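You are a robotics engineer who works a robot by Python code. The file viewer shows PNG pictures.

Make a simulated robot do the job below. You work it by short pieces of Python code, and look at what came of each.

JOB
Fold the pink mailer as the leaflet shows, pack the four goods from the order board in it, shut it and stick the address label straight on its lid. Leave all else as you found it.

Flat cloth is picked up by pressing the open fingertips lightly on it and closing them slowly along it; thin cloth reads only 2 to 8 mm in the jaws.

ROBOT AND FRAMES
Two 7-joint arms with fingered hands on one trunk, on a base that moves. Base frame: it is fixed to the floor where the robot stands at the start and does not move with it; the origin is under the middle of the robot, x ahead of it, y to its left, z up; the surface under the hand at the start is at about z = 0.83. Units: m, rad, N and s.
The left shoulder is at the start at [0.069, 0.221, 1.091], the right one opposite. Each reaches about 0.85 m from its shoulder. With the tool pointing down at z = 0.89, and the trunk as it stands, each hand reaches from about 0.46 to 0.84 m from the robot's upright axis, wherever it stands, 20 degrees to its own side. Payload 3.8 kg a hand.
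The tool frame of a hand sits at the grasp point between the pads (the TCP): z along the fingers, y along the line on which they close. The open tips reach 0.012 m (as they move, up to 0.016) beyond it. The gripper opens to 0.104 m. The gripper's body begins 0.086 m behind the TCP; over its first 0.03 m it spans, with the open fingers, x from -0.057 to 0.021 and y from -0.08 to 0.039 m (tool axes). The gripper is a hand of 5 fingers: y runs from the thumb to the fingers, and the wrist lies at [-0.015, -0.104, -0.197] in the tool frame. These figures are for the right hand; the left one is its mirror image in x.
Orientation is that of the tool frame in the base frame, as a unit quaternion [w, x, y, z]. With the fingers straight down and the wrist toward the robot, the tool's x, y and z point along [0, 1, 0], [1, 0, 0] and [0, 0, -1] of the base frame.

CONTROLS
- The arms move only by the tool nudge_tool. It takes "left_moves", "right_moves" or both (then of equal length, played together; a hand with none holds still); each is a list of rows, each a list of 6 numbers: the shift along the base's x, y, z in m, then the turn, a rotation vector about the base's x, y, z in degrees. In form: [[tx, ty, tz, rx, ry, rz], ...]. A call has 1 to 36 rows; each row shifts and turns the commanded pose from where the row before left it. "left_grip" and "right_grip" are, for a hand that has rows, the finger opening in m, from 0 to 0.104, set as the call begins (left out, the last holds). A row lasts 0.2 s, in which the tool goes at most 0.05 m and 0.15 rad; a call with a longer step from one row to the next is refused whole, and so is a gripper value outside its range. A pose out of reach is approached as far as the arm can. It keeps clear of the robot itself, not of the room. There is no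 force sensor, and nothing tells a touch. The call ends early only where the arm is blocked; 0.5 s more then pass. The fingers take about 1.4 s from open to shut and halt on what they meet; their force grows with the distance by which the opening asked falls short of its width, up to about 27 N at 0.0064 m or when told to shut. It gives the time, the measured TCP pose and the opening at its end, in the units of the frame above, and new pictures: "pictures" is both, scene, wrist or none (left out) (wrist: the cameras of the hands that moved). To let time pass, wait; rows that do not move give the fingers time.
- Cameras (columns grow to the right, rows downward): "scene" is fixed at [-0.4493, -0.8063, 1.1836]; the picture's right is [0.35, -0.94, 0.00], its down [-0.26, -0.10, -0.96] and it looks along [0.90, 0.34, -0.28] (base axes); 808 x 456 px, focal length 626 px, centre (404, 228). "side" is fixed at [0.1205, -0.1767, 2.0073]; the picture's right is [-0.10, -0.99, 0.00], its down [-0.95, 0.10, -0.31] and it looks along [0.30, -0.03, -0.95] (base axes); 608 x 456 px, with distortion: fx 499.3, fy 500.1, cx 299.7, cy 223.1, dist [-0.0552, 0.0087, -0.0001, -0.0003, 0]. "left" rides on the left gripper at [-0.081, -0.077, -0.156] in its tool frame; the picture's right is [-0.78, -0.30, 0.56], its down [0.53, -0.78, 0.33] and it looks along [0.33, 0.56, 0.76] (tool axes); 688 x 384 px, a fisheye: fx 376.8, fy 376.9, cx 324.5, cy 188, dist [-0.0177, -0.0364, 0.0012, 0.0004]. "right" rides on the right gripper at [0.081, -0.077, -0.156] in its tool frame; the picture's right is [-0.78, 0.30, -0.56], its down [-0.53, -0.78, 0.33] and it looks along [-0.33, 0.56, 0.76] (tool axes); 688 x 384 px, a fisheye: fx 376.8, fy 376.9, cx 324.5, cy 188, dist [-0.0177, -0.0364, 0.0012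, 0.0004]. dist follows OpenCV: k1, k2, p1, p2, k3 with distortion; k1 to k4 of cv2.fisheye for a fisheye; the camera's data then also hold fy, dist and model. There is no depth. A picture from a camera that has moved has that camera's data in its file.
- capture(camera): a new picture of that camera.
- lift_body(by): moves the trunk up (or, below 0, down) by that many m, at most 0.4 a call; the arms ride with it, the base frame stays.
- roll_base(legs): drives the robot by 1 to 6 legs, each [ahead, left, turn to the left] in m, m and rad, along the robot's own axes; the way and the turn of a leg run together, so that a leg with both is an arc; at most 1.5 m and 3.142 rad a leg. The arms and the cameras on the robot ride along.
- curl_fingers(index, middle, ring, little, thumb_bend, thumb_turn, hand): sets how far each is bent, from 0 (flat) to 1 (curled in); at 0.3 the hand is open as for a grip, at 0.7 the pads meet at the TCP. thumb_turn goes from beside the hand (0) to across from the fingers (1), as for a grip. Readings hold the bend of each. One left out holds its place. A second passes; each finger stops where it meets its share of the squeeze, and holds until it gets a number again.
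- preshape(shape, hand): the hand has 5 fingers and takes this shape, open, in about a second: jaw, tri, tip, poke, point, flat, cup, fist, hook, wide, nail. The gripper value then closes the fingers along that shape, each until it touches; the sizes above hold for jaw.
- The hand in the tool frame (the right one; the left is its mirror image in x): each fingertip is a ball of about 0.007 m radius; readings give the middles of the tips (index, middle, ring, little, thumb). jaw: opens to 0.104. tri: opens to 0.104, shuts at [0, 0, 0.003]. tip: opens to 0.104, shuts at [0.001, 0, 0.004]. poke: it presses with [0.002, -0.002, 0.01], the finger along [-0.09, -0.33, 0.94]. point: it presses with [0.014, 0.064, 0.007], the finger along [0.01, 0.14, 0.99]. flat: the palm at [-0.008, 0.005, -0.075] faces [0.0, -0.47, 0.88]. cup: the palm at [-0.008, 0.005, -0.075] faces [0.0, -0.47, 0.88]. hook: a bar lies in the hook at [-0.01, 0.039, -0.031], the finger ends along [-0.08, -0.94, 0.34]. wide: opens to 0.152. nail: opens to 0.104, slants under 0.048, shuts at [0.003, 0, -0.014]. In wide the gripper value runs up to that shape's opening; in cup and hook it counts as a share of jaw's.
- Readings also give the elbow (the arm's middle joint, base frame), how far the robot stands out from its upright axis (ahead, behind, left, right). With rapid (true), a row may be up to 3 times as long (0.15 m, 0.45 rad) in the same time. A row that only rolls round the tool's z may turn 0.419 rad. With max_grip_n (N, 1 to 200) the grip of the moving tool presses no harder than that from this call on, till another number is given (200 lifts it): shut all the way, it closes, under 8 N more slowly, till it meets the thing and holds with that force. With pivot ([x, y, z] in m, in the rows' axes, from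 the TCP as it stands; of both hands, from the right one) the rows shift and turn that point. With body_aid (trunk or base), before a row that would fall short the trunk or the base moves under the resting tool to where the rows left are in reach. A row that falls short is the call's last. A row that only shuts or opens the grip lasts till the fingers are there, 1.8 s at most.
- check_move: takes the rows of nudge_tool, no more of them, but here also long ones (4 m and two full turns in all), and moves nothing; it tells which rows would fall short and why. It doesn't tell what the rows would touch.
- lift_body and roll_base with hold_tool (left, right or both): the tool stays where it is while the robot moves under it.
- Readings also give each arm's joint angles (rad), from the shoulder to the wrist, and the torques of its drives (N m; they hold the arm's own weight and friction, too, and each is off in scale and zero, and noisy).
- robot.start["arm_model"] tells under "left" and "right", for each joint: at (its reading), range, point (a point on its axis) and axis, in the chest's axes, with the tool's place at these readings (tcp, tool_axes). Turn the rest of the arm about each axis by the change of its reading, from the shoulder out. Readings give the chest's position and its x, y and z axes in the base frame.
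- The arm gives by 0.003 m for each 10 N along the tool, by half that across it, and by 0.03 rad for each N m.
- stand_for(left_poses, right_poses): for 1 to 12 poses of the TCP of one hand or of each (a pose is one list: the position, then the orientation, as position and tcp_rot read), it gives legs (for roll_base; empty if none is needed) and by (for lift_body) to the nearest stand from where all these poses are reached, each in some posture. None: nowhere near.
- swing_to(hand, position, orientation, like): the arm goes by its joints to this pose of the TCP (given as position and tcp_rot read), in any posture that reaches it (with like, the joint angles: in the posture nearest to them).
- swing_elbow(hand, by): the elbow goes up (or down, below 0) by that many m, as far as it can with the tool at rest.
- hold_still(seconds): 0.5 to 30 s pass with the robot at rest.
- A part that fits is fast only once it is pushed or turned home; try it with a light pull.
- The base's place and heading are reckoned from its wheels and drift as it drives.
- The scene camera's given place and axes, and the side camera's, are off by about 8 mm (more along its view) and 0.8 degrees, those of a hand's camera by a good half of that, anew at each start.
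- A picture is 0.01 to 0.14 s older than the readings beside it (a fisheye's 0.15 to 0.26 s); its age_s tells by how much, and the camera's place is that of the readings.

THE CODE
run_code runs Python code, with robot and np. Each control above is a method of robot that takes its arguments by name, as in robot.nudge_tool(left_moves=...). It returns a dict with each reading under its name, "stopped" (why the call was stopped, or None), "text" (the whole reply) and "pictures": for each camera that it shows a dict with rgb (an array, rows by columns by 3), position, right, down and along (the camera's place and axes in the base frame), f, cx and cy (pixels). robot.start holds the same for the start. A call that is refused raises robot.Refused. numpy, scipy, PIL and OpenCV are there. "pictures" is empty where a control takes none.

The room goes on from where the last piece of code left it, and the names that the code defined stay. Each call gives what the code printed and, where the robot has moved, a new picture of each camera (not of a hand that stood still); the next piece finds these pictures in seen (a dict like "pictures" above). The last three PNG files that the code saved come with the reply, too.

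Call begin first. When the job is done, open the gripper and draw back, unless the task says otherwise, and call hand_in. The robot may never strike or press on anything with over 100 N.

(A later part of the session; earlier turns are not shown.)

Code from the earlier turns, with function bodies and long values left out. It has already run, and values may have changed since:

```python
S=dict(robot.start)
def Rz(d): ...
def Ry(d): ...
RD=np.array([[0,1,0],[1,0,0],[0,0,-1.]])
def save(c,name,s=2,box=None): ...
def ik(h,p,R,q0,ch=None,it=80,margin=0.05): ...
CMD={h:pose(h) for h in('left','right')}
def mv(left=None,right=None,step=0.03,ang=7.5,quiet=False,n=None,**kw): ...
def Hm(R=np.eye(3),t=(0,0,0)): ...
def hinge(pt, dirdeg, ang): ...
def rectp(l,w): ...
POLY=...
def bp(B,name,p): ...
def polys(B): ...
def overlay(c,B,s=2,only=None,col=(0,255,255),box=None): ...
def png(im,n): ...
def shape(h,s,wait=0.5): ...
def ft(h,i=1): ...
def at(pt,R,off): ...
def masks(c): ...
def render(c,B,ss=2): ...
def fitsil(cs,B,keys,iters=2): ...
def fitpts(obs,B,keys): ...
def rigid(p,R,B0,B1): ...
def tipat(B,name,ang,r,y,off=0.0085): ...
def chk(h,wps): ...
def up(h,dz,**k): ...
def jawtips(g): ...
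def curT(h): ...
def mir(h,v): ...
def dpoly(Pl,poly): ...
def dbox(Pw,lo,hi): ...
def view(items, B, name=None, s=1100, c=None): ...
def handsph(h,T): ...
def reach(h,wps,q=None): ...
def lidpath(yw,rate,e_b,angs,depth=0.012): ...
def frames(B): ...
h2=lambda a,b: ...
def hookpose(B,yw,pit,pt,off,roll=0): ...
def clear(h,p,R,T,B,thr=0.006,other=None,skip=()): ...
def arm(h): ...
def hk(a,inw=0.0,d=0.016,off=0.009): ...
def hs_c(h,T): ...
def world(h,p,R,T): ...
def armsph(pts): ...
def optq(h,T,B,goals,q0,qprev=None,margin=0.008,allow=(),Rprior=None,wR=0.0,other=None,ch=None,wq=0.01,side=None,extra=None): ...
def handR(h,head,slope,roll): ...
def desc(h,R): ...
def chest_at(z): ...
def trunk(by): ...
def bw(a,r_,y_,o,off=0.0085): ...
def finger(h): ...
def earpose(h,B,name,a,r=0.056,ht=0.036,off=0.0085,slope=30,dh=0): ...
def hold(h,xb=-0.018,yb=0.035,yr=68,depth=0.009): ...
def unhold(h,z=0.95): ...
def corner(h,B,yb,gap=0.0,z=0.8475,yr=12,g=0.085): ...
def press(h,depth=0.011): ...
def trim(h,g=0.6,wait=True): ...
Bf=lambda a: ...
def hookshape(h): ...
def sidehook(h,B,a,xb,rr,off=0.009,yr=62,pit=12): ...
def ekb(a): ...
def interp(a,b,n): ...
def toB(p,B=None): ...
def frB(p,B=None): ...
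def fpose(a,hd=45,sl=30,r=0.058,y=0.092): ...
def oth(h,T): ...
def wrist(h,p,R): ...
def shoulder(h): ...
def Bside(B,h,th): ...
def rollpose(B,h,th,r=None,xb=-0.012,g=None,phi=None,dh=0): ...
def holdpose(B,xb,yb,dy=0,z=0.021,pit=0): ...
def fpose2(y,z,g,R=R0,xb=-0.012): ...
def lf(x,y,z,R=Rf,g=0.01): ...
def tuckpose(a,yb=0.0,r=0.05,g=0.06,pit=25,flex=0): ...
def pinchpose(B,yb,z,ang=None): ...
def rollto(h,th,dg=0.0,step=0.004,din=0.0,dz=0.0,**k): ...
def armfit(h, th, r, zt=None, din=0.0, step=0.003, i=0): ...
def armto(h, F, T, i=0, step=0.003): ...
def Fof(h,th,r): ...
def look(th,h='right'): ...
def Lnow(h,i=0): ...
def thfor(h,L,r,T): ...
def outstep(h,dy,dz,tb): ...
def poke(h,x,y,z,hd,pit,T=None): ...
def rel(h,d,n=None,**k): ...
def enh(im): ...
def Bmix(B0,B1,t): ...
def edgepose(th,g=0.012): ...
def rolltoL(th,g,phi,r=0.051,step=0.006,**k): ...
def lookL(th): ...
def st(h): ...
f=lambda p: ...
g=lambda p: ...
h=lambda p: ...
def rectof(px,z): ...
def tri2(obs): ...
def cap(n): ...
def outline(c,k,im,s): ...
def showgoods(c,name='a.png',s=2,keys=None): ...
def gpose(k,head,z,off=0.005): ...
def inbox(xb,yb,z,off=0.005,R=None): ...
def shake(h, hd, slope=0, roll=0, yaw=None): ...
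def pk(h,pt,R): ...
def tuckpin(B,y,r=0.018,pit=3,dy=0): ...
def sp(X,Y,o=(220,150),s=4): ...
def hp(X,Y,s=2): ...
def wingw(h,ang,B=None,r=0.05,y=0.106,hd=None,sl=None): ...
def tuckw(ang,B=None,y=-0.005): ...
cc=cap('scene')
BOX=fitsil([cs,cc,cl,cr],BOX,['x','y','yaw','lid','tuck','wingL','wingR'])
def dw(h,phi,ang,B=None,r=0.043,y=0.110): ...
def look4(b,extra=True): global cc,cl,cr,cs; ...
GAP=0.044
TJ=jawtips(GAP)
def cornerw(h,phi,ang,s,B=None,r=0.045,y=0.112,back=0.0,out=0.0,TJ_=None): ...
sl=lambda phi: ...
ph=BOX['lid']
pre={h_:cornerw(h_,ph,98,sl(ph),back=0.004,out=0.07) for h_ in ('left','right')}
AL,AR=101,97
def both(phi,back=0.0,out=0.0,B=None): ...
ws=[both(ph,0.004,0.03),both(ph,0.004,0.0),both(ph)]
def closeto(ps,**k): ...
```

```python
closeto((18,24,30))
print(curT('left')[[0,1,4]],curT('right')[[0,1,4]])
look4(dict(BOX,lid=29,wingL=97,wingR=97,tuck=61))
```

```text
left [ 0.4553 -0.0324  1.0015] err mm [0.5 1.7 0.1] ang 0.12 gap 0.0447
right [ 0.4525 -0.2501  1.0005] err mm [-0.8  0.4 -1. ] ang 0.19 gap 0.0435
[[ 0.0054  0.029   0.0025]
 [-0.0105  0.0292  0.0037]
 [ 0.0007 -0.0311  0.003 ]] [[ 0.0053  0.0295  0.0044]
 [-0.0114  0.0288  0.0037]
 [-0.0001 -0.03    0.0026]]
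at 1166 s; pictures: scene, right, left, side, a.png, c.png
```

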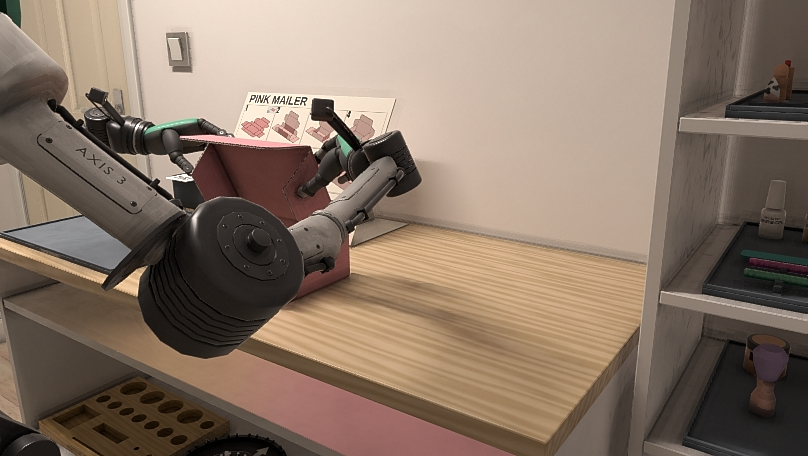

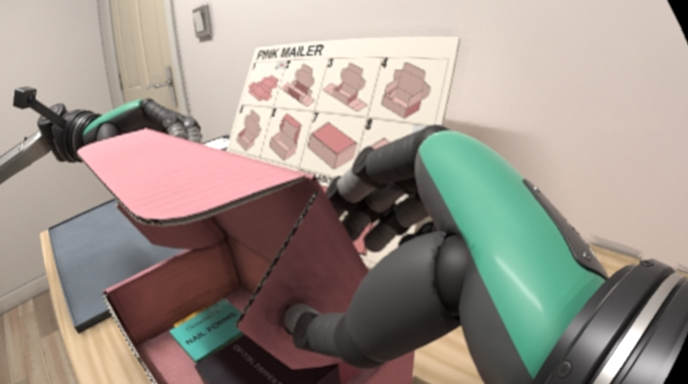

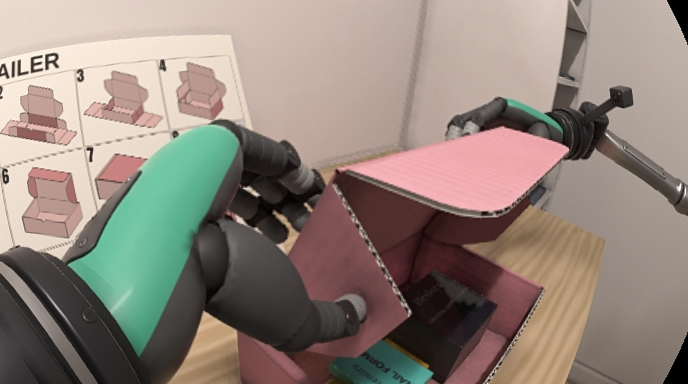

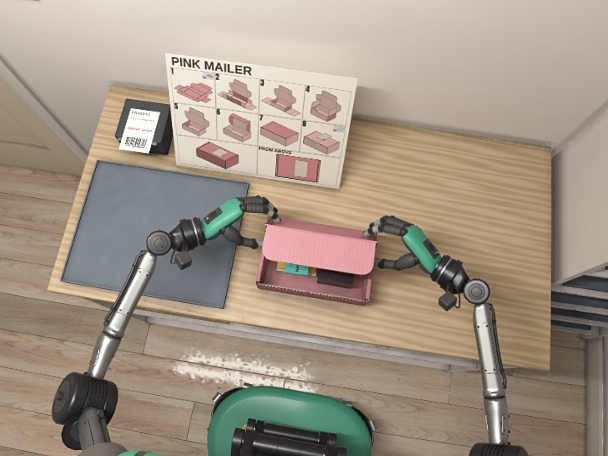

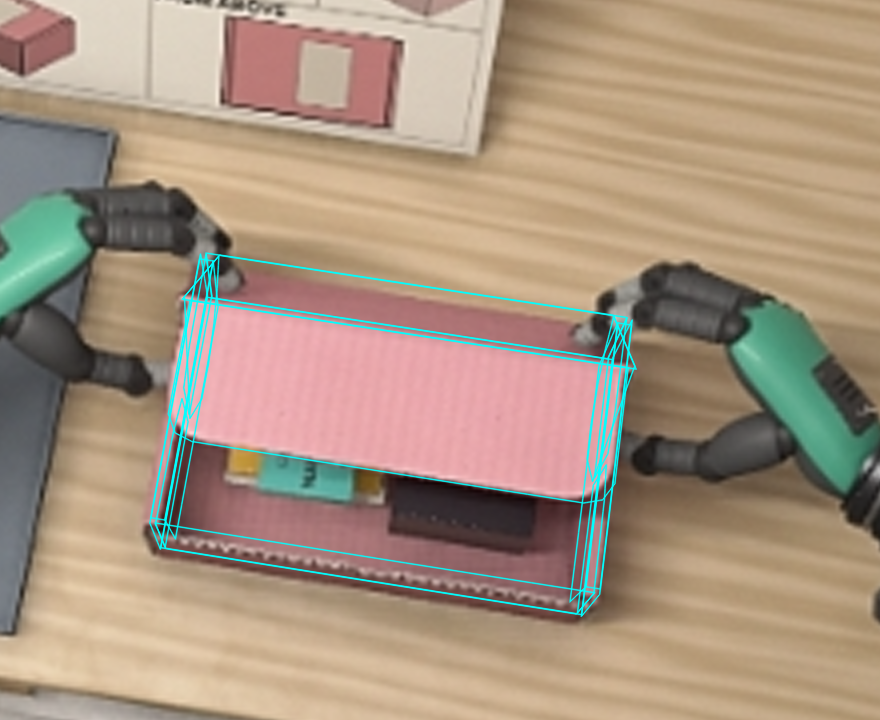

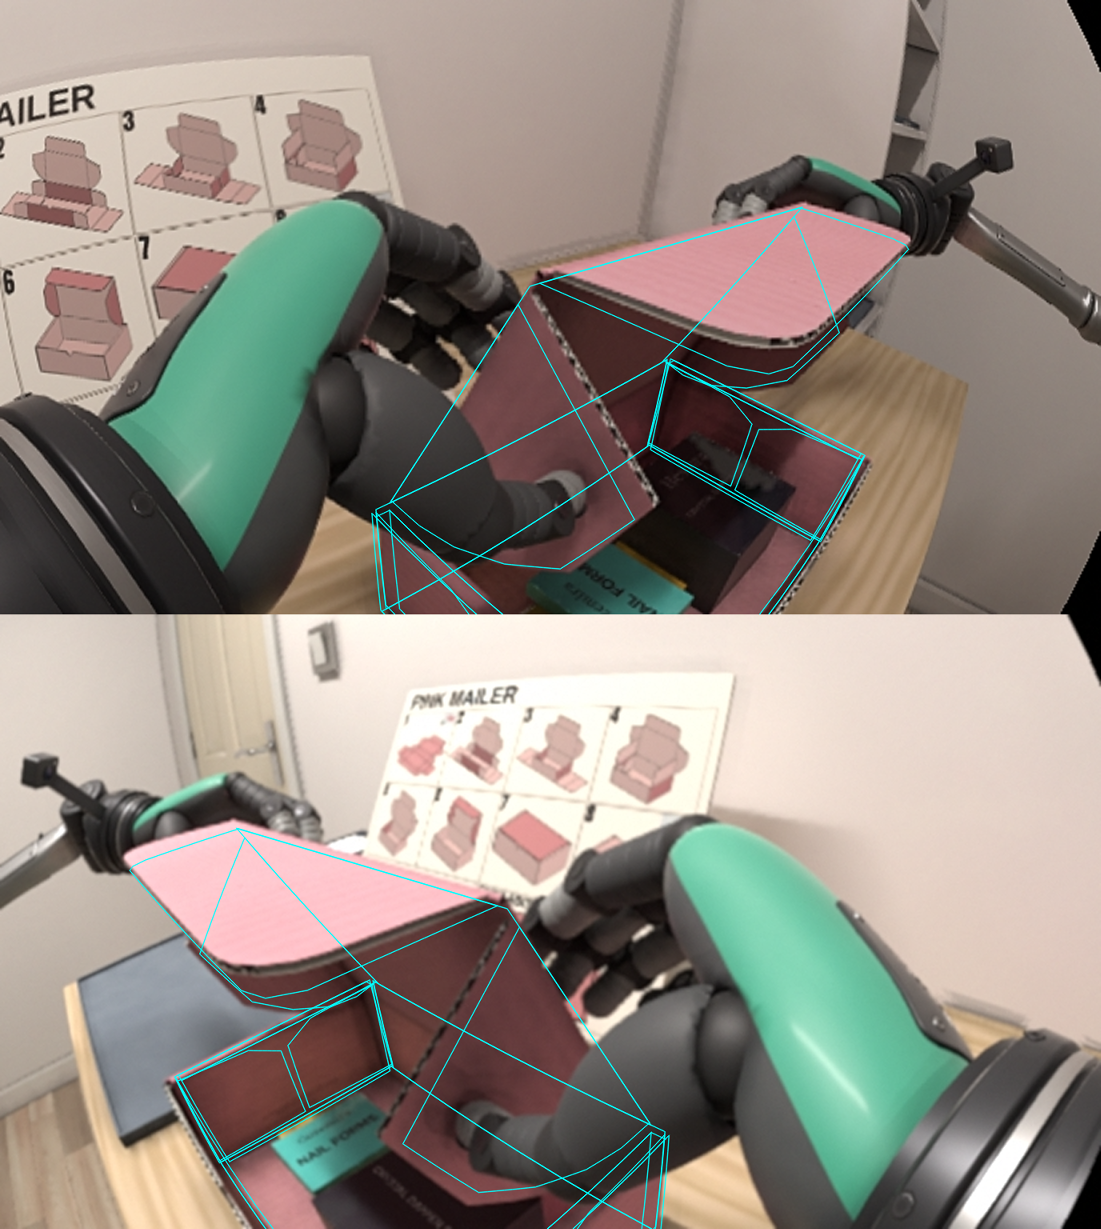

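```python
closeto((36,43))
print(curT('left')[[0,1,4]],curT('right')[[0,1,4]])
look4(dict(BOX,back=92,lid=37,wingL=97,wingR=97,tuck=61))
save(cc,'b.png',4,(140,80,380,320))
```

```text
left [ 0.4371 -0.033   0.9856] err mm [1. 1. 2.] ang 0.13 gap 0.043
right [ 0.4334 -0.2524  0.9839] err mm [-1.1 -2.   0.2] ang 0.14 gap 0.0449
[[ 0.0063  0.0273  0.0032]
 [-0.0105  0.0292  0.0037]
 [ 0.0004 -0.0299  0.0025]] [[ 0.0053  0.0295  0.0044]
 [-0.0114  0.0288  0.0037]
 [-0.0001 -0.03    0.0026]]
at 1168 s; pictures: scene, right, left, side, a.png, c.png, b.png
```

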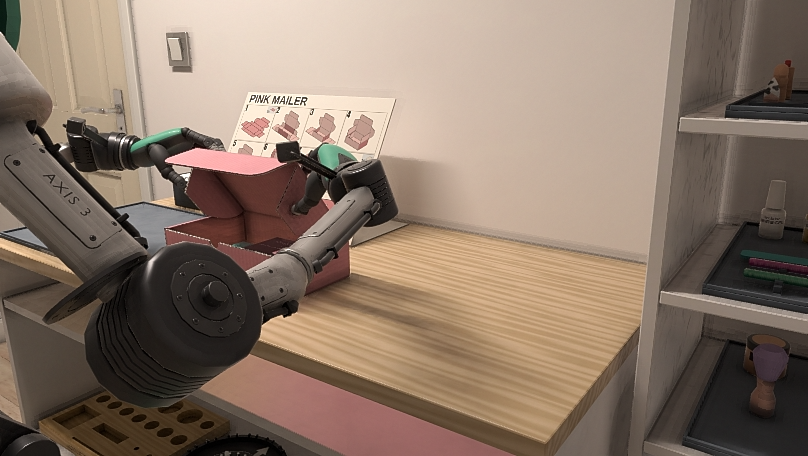

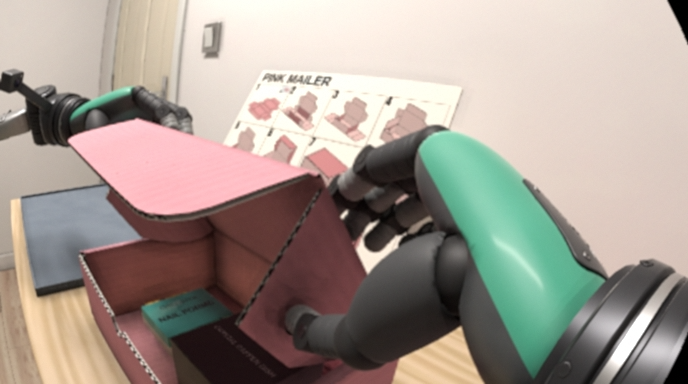

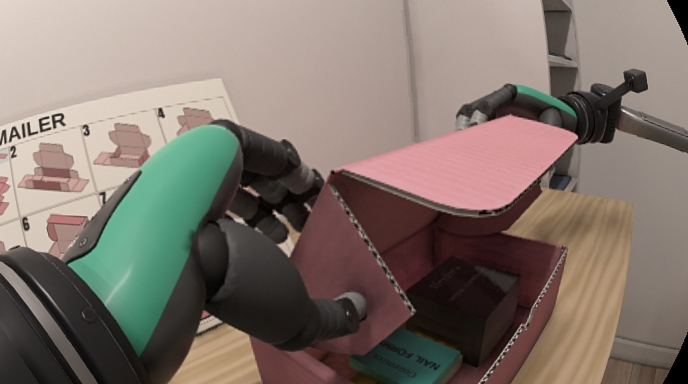

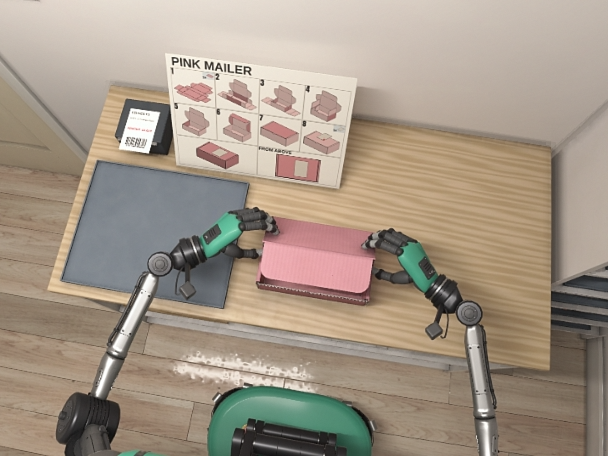

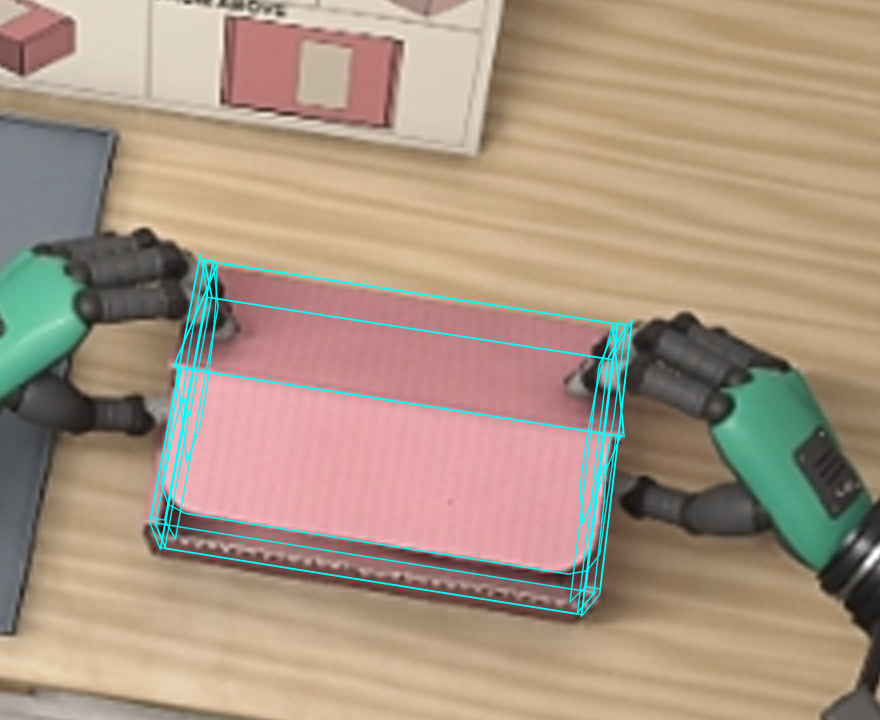

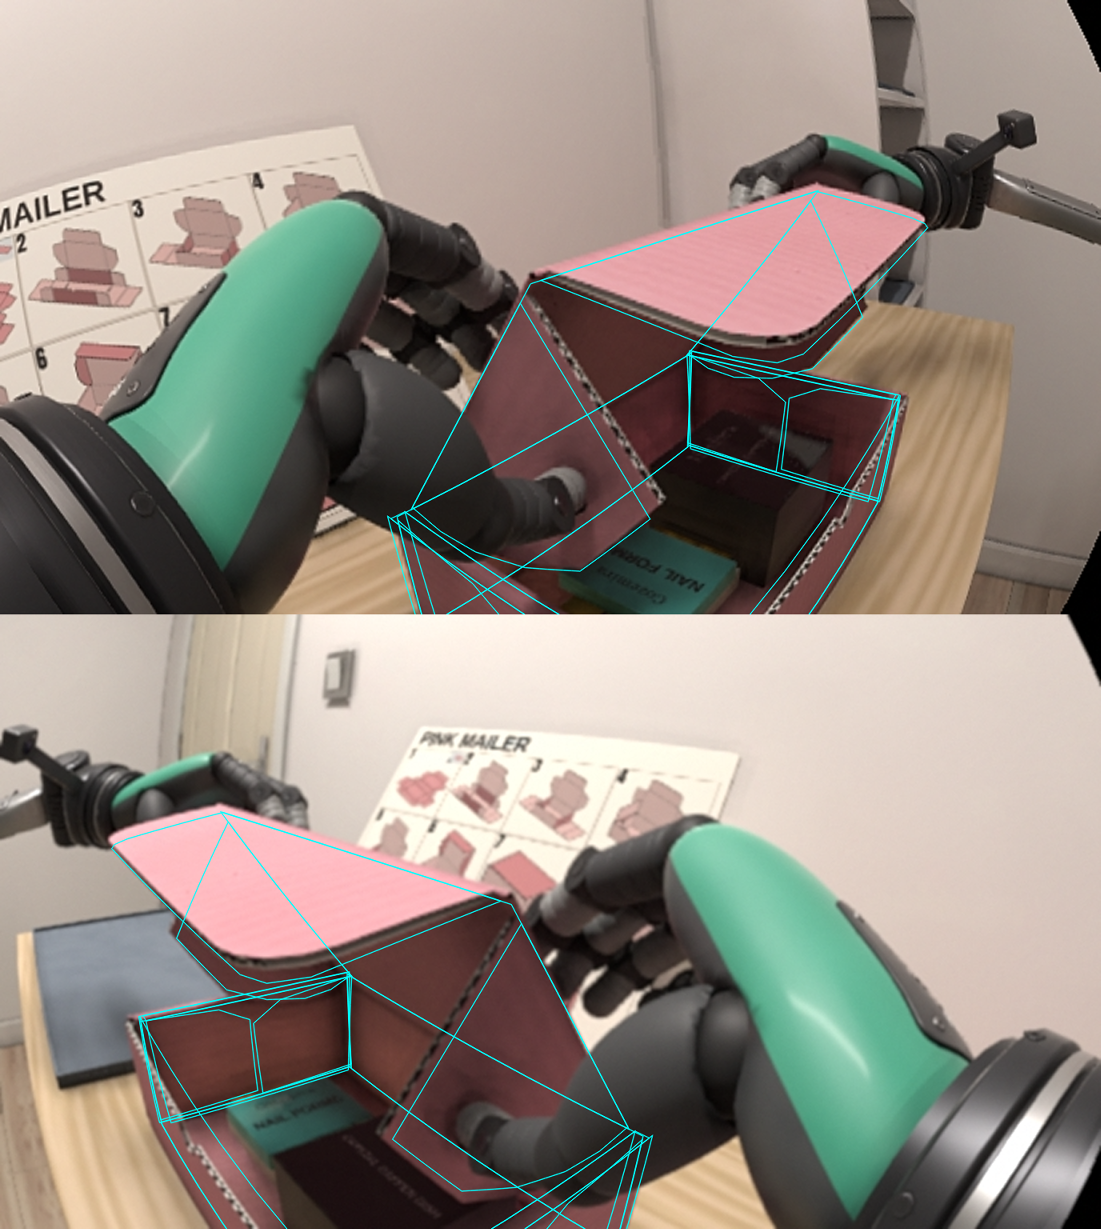

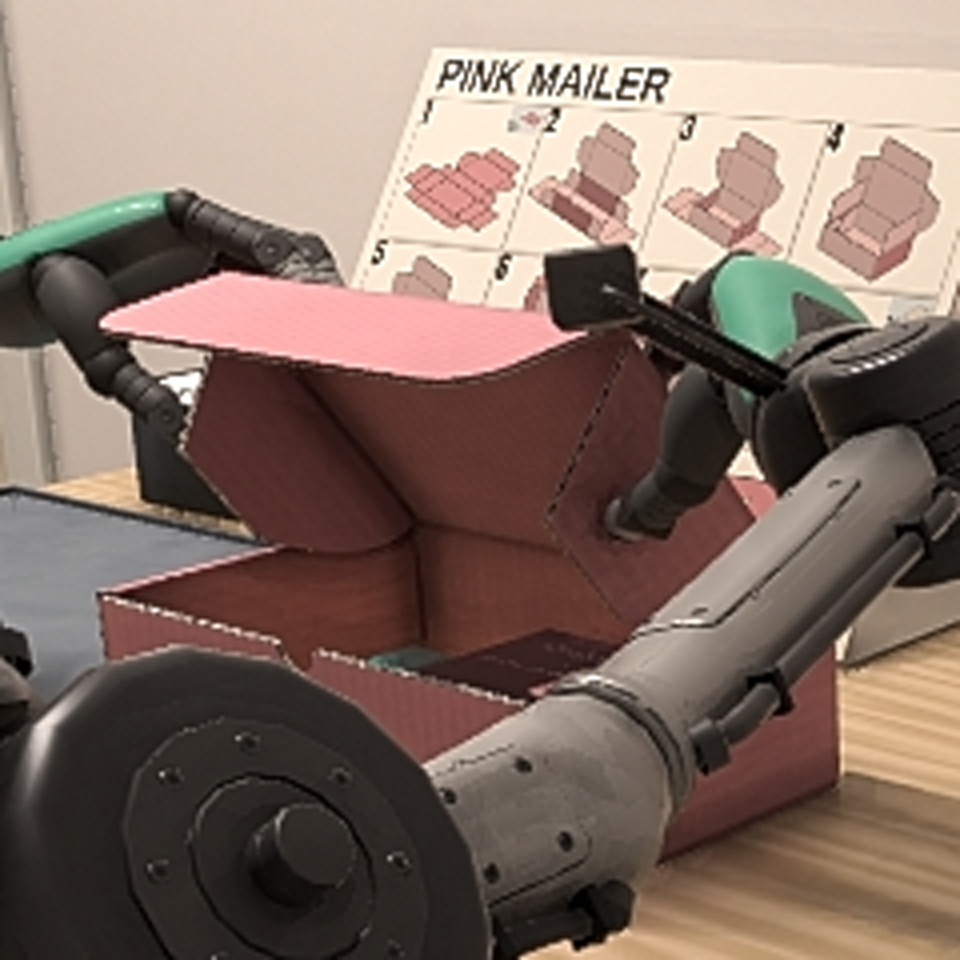

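```python
for h_,w in zip(('left','right'),both(58)): print(clear(h_,*w,TJ,dict(BOX,lid=58,wingL=98,wingR=98),thr=0.012))
closeto((50,57))
print(curT('left')[[0,1,4]],curT('right')[[0,1,4]])
look4(dict(BOX,back=93,lid=50,wingL=97,wingR=97,tuck=58))
save(cc,'b.png',4,(140,80,380,320))
```

```text
{'index_tip/lid': 0, 'middle_tip/lid': 3, 'ring_tip/lid': 7, 'middle_tip/wingL': 10, 'ring_tip/wingL': 7, 'thumb_tip/wingL': -2}
{'index_tip/lid': 0, 'middle_tip/lid': 3, 'ring_tip/lid': 7, 'middle_tip/wingR': 8, 'ring_tip/wingR': 7, 'thumb_tip/wingR': 1}
left [ 0.4212 -0.0334  0.9611] err mm [0.2 0.4 0.8] ang 0.44 gap 0.0431
right [ 0.4191 -0.2511  0.9617] err mm [-0.2 -0.7  1.4] ang 0.22 gap 0.044
[[ 0.0061  0.0296  0.0037]
 [-0.0105  0.0292  0.0037]
 [-0.0011 -0.03    0.0032]] [[ 0.0053  0.0295  0.0044]
 [-0.0114  0.0288  0.0037]
 [-0.0001 -0.03    0.0026]]
at 1170 s; pictures: scene, right, left, side, a.png, c.png, b.png
```

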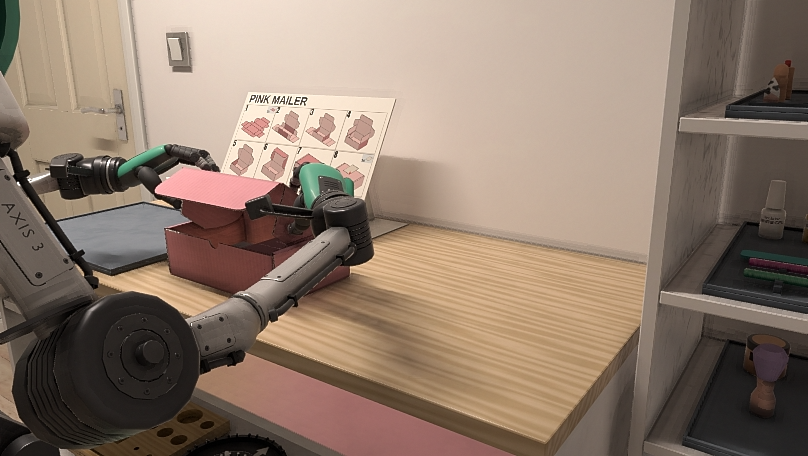

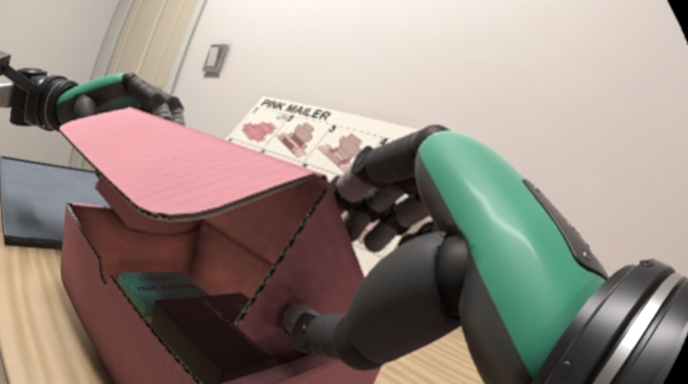

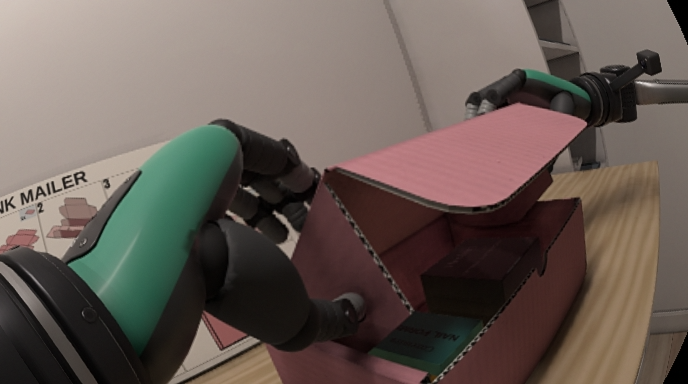

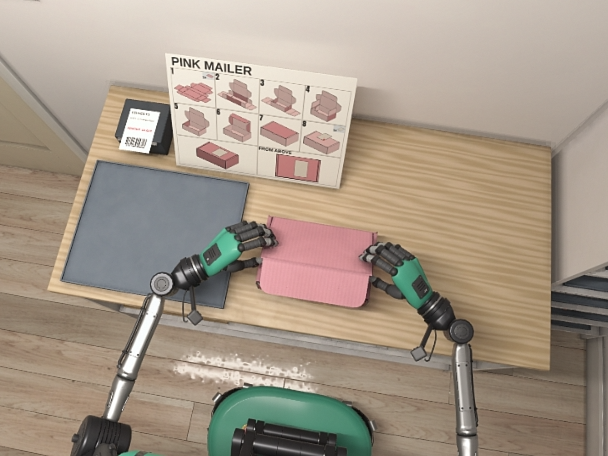

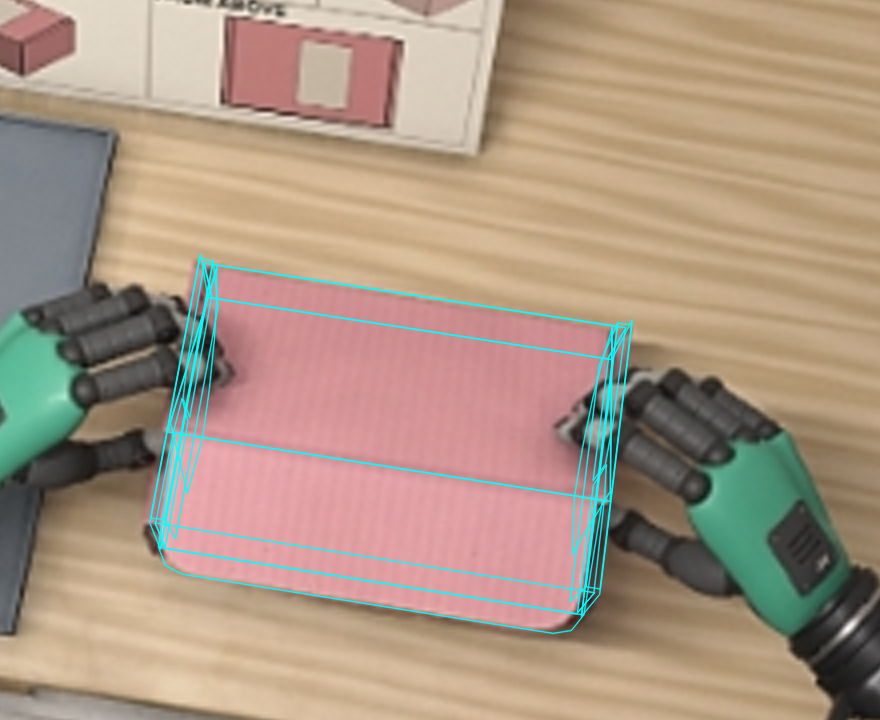

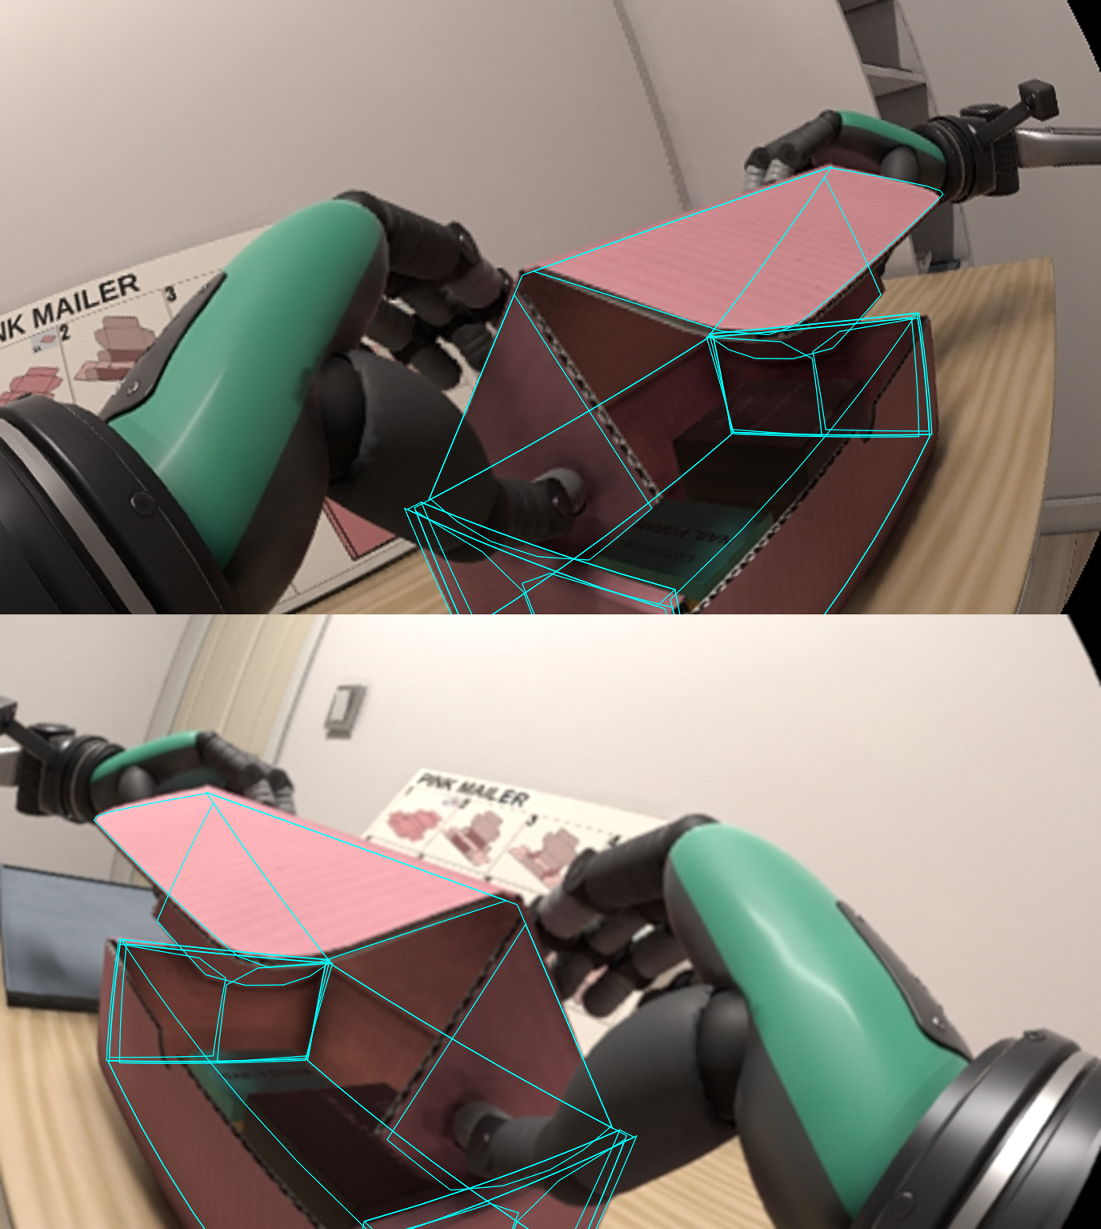

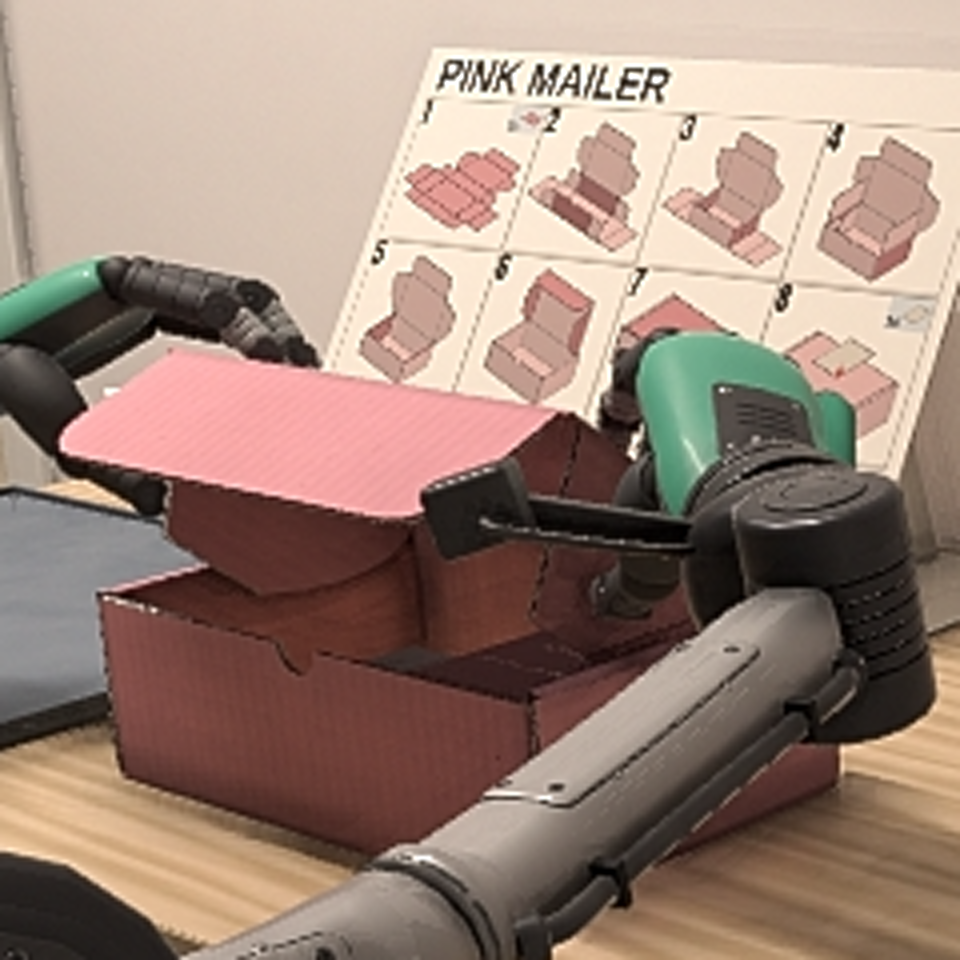

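```python
wL,wR=both(57,out=0.005)
mv(left=[wL],right=[wR],step=0.003,quiet=True)
p,R=CMD['left']
mv(left=[(p+[0.003,0.012,0.005],R),(p+[0.005,0.05,0.03],R)],step=0.008,quiet=True)
BOX.update(back=93,lid=50,wingL=90,wingR=90,tuck=58)
look4(BOX); save(cc,'b.png',4,(140,80,380,320))
```

```text
at 1173 s; pictures: scene, right, left, side, a.png, c.png, b.png
```

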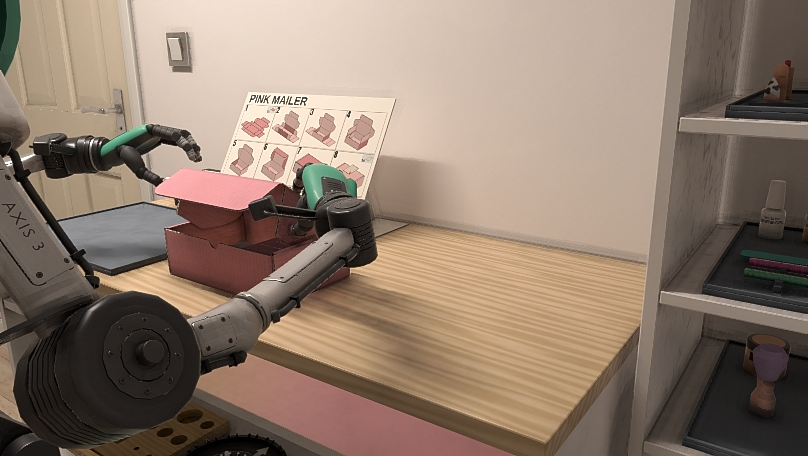

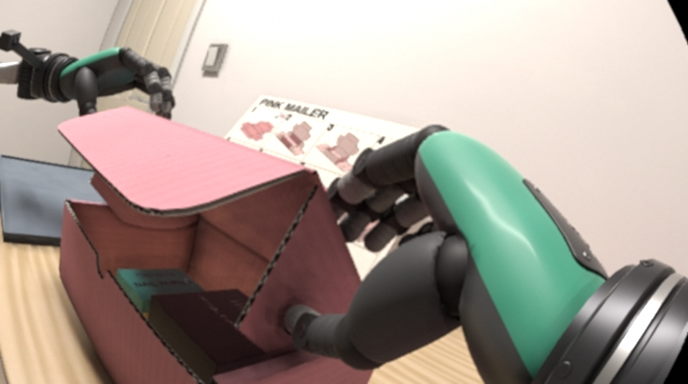

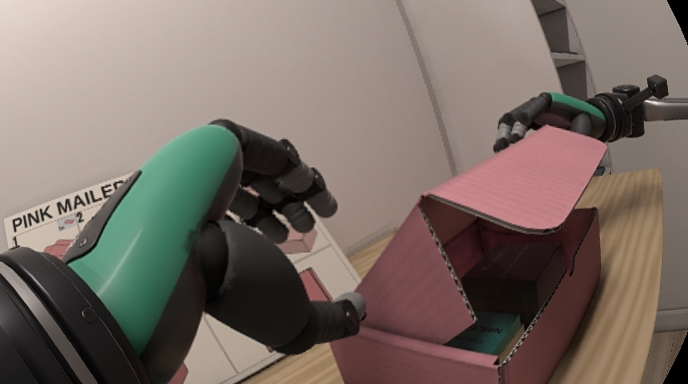

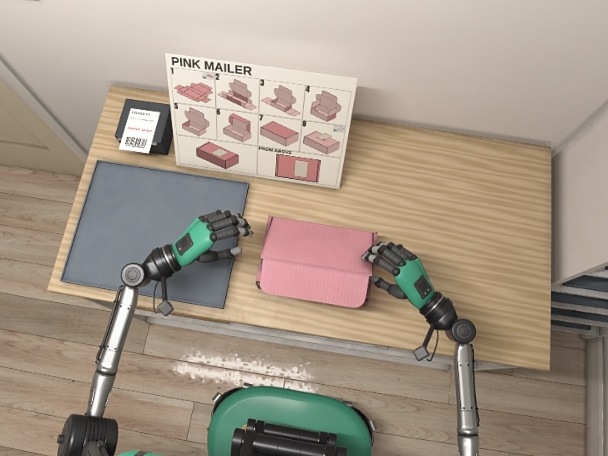

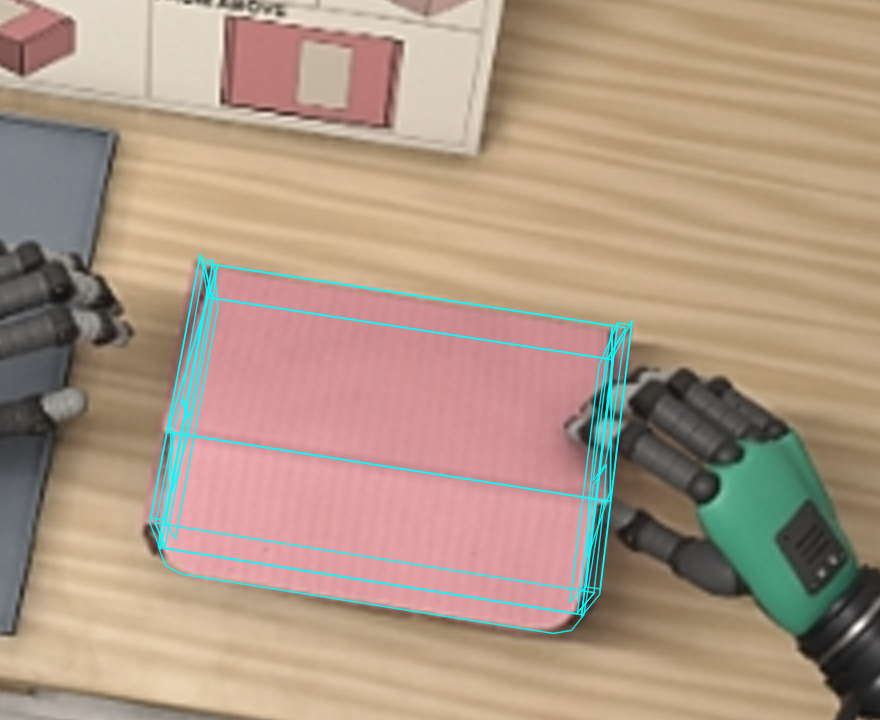

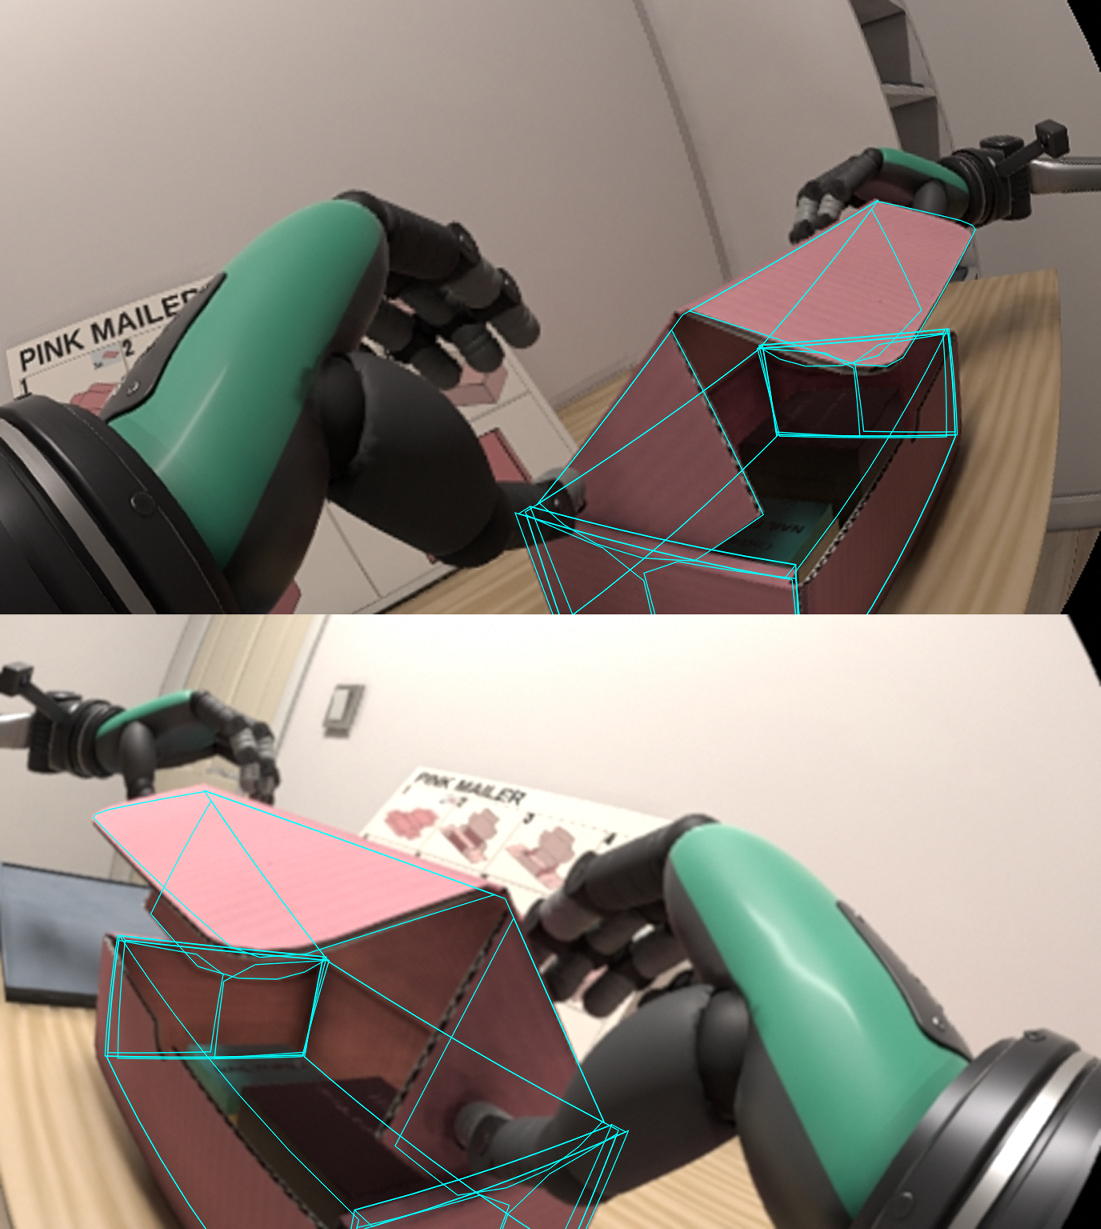

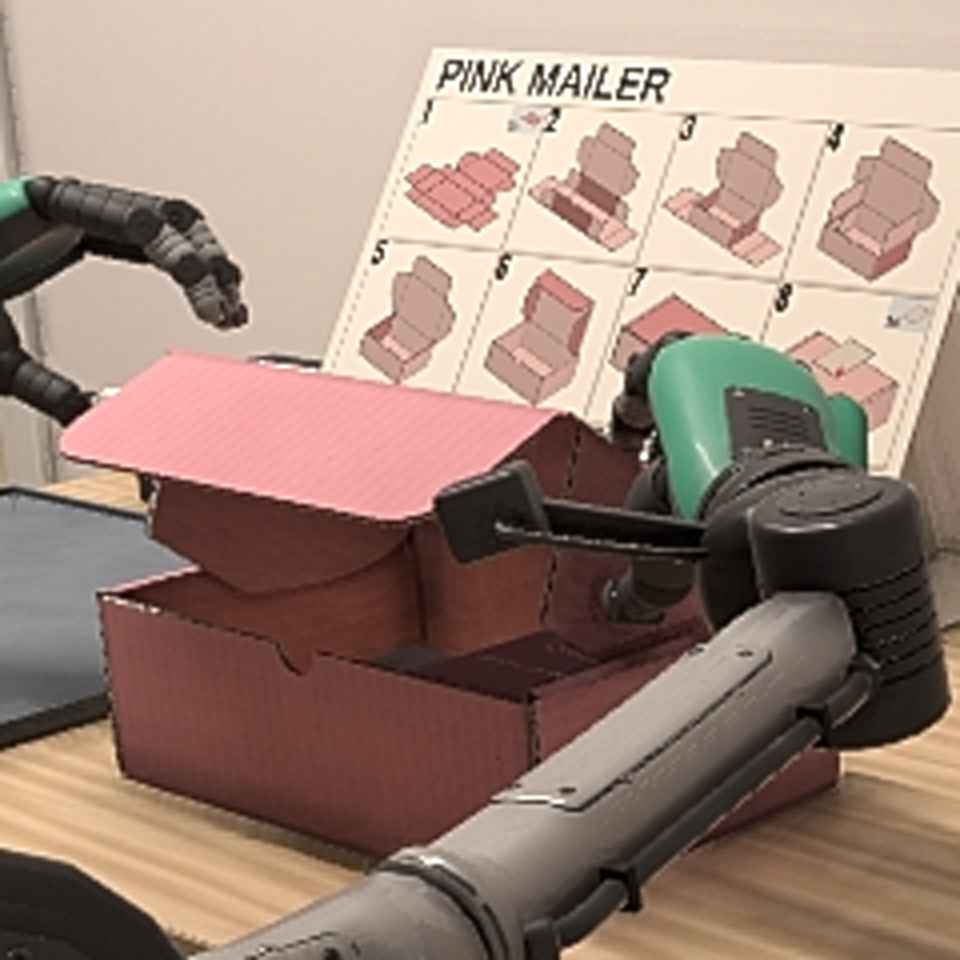

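```python
from scipy.optimize import brentq
POLY['tuck']=[(0,-0.111),(0.054,-0.111),(0.065,-0.104),(0.069,-0.093),(0.069,0.093),(0.065,0.104),(0.054,0.111),(0,0.111)]
BOX['front']=87
VG=0.07; TV=jawtips(VG)
def vpose(lid,theta,rt=0.05,B=None,y=-0.012,dz=0.0,TV_=None):
    B=dict(B or BOX,lid=lid); T=(TV if TV_ is None else TV_)*[-1,1,1]
    th=tipat(B,'tuck',theta,rt,y,off=0.009); F=frames(B)['lid']
    Rof=lambda a: Rz(B['yaw'])@Ry(-a)@RD
    a=brentq(lambda a:(th+Rof(a)@(T[1]-T[4])-F[:3,3])@F[:3,2]+0.0085,-25,60); R=Rof(a)
    return th-R@T[4]+[0,0,dz],R
TRc=curT('right')
seq=[(50,52),(50,58),(52,75),(53,90),(53,100),(53,108),(57,108),(61,108),(65,108)]
q=np.array(S['left_joint angles'])
for w in interp(CMD['left'],vpose(50,52,dz=0.06),5): q,e=ik('left',*w,q)
for lid,th_ in seq:
    rt=np.interp(lid,[53,65],[0.05,0.042]); w=vpose(lid,th_,rt); b=dict(BOX,lid=lid,tuck=max(th_,58)); q,e=ik('left',*w,q)
    print(lid,th_,toB(w[0]).round(3),'pitch',round(np.degrees(np.arcsin(w[1][2,1])),1),'thumb',toB(w[0]+w[1]@(TV[4]))[[0,2]].round(3),'tip',toB(bp(b,'tuck',(0.069,0)))[[0,2]].round(4),round(e*1000),q.round(1),clear('left',*w,TV,b,thr=0.006,other=oth('right',TRc)))
def stopw(s,z=0.064,hd=95,y=-0.105,dx=0.0):
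    R=shake('right',hd,s); T=TJ
    return frB([0.0875+dx,y,z])-R@T[0],R
for s,hd in [(35,100),(45,100),(55,90),(45,110)]:
    w=stopw(s,hd=hd); print(s,hd,reach('right',[w]),clear('right',*w,TJ,BOX,thr=0.012),toB(w[0]+w[1]@TJ[4]))
```

```text
50 52 [-0.057 -0.012  0.167] pitch -5.8 thumb [-0.1    0.169] tip [-0.1133  0.1489] 0 [ 1.   0.3 -0.9  1.8  0.4 -1.8  1. ] {'index_tip/lid': 0, 'middle_tip/lid': 0, 'ring_tip/lid': 3, 'thumb_tip/tuck': 6}
50 58 [-0.056 -0.012  0.164] pitch -2.8 thumb [-0.099  0.164] tip [-0.1133  0.1489] 0 [ 1.   0.3 -0.9  1.9  0.4 -1.8  1. ] {'index_tip/lid': 0, 'middle_tip/lid': 0, 'ring_tip/lid': 3, 'thumb_tip/tuck': 0}
52 75 [-0.054 -0.012  0.151] pitch 6.2 thumb [-0.096  0.144] tip [-0.105   0.1249] 0 [ 0.9  0.3 -1.   1.9  0.2 -1.7  1.1] {'index_tip/lid': 0, 'middle_tip/lid': 0, 'ring_tip/lid': 3, 'thumb_tip/tuck': 0}
53 90 [-0.048 -0.012  0.141] pitch 10.8 thumb [-0.089  0.131] tip [-0.0922  0.1099] 0 [ 0.9  0.4 -1.1  2.   0.1 -1.6  1.1] {'index_tip/lid': 0, 'middle_tip/lid': 0, 'ring_tip/lid': 3, 'thumb_tip/tuck': 0}
53 100 [-0.041 -0.012  0.136] pitch 11.6 thumb [-0.082  0.125] tip [-0.0817  0.104 ] 0 [ 0.9  0.4 -1.1  1.9  0.1 -1.6  1.1] {'index_tip/lid': 0, 'middle_tip/lid': 0, 'ring_tip/lid': 3, 'thumb_tip/tuck': 0}
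53 108 [-0.035 -0.012  0.132] pitch 11.1 thumb [-0.076  0.121] tip [-0.0727  0.1007] 0 [ 0.9  0.4 -1.1  1.9  0.1 -1.6  1.1] {'index_tip/lid': 0, 'middle_tip/lid': 0, 'ring_tip/lid': 3, 'thumb_tip/tuck': 0}
57 108 [-0.037 -0.012  0.125] pitch 12.8 thumb [-0.078  0.113] tip [-0.0737  0.0904] 0 [ 0.9  0.4 -1.1  1.9  0.1 -1.6  1.1] {'index_tip/lid': 0, 'middle_tip/lid': 0, 'ring_tip/lid': 3, 'thumb_tip/tuck': 0}
61 108 [-0.039 -0.012  0.118] pitch 14.6 thumb [-0.08   0.105] tip [-0.0741  0.08  ] 0 [ 0.8  0.4 -1.1  1.9  0.  -1.5  1.2] {'index_tip/lid': 0, 'middle_tip/lid': 0, 'ring_tip/lid': 3, 'thumb_tip/tuck': 0}
65 108 [-0.041 -0.012  0.111] pitch 16.4 thumb [-0.081  0.097] tip [-0.0737  0.0696] 0 [ 0.8  0.4 -1.1  1.9 -0.  -1.5  1.2] {'index_tip/lid': 0, 'middle_tip/lid': 0, 'ring_tip/lid': 3, 'thumb_tip/tuck': 0}
35 100 ([0], array([ 0.74,  0.54, -0.66,  1.12,  1.76, -0.83, -0.02])) {'index_tip/back': 3, 'middle_tip/back': 4, 'ring_tip/back': 6, 'thumb/wingR': 12, 'thumb_tip/wingR': -1, 'middle_tip/eBR': 7, 'ring_tip/eBR': 6, 'thumb/eBR': 4, 'thumb_tip/eBR': -5, 'middle_tip/sideR': 6, 'ring_tip/sideR': 3, 'thumb/sideR': 1, 'thumb_tip/sideR': -7, 'thumb/spR': 4, 'thumb_tip/spR': 6, 'index_tip/inR': 9, 'middle_tip/inR': 6, 'ring_tip/inR': 10, 'thumb/inR': 9, 'thumb_tip/inR': -7} [ 0.0302 -0.1198  0.0599]
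45 100 ([0], array([ 0.77,  0.59, -0.73,  1.24,  1.53, -0.81,  0.15])) {'index_tip/back': 3, 'middle_tip/back': 5, 'ring_tip/back': 9, 'thumb/wingR': 10, 'thumb_tip/wingR': -2, 'middle_tip/eBR': 6, 'ring_tip/eBR': 9, 'thumb/eBR': 2, 'thumb_tip/eBR': -6, 'middle_tip/sideR': 5, 'ring_tip/sideR': 4, 'thumb/sideR': -1, 'thumb_tip/sideR': -8, 'thumb/spR': 1, 'thumb_tip/spR': 4, 'index_tip/inR': 9, 'middle_tip/inR': 6, 'thumb/inR': 7, 'thumb_tip/inR': -6} [ 0.0303 -0.1205  0.0608]
55 90 ([0], array([ 0.68,  0.56, -0.64,  1.47,  0.96, -0.86,  0.61])) {'index_tip/back': 3, 'middle_tip/back': 3, 'ring_tip/back': 7, 'index_tip/lid': 12, 'thumb/wingR': -3, 'thumb_tip/wingR': -8, 'middle_tip/eBR': 4, 'ring_tip/eBR': 7, 'thumb/eBR': -4, 'thumb_tip/eBR': -2, 'middle_tip/sideR': 2, 'ring_tip/sideR': 3, 'thumb/sideR': -5, 'thumb_tip/sideR': 1, 'index/spR': 12, 'thumb/spR': -7, 'thumb_tip/spR': 2, 'index/inR': 12, 'index_tip/inR': 9, 'middle_tip/inR': 3, 'ring_tip/inR': 12, 'thumb/inR': -6, 'thumb_tip/inR': -7} [ 0.0285 -0.1108  0.0618]
45 110 ([0], array([ 0.87,  0.5 , -0.72,  1.01,  1.68, -0.99, -0.15])) {'index_tip/back': 3, 'middle_tip/back': 7, 'thumb_tip/wingR': 7, 'middle_tip/eBR': 8, 'thumb_tip/eBR': -1, 'middle_tip/sideR': 7, 'ring_tip/sideR': 8, 'thumb/sideR': 9, 'thumb_tip/sideR': -4, 'thumb/spR': 10, 'thumb_tip/spR': 8, 'index_tip/inR': 9, 'middle_tip/inR': 8, 'thumb_tip/inR': 4} [ 0.0339 -0.1302  0.0608]
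at 1173 s; pictures: none, as the robot has not moved
```

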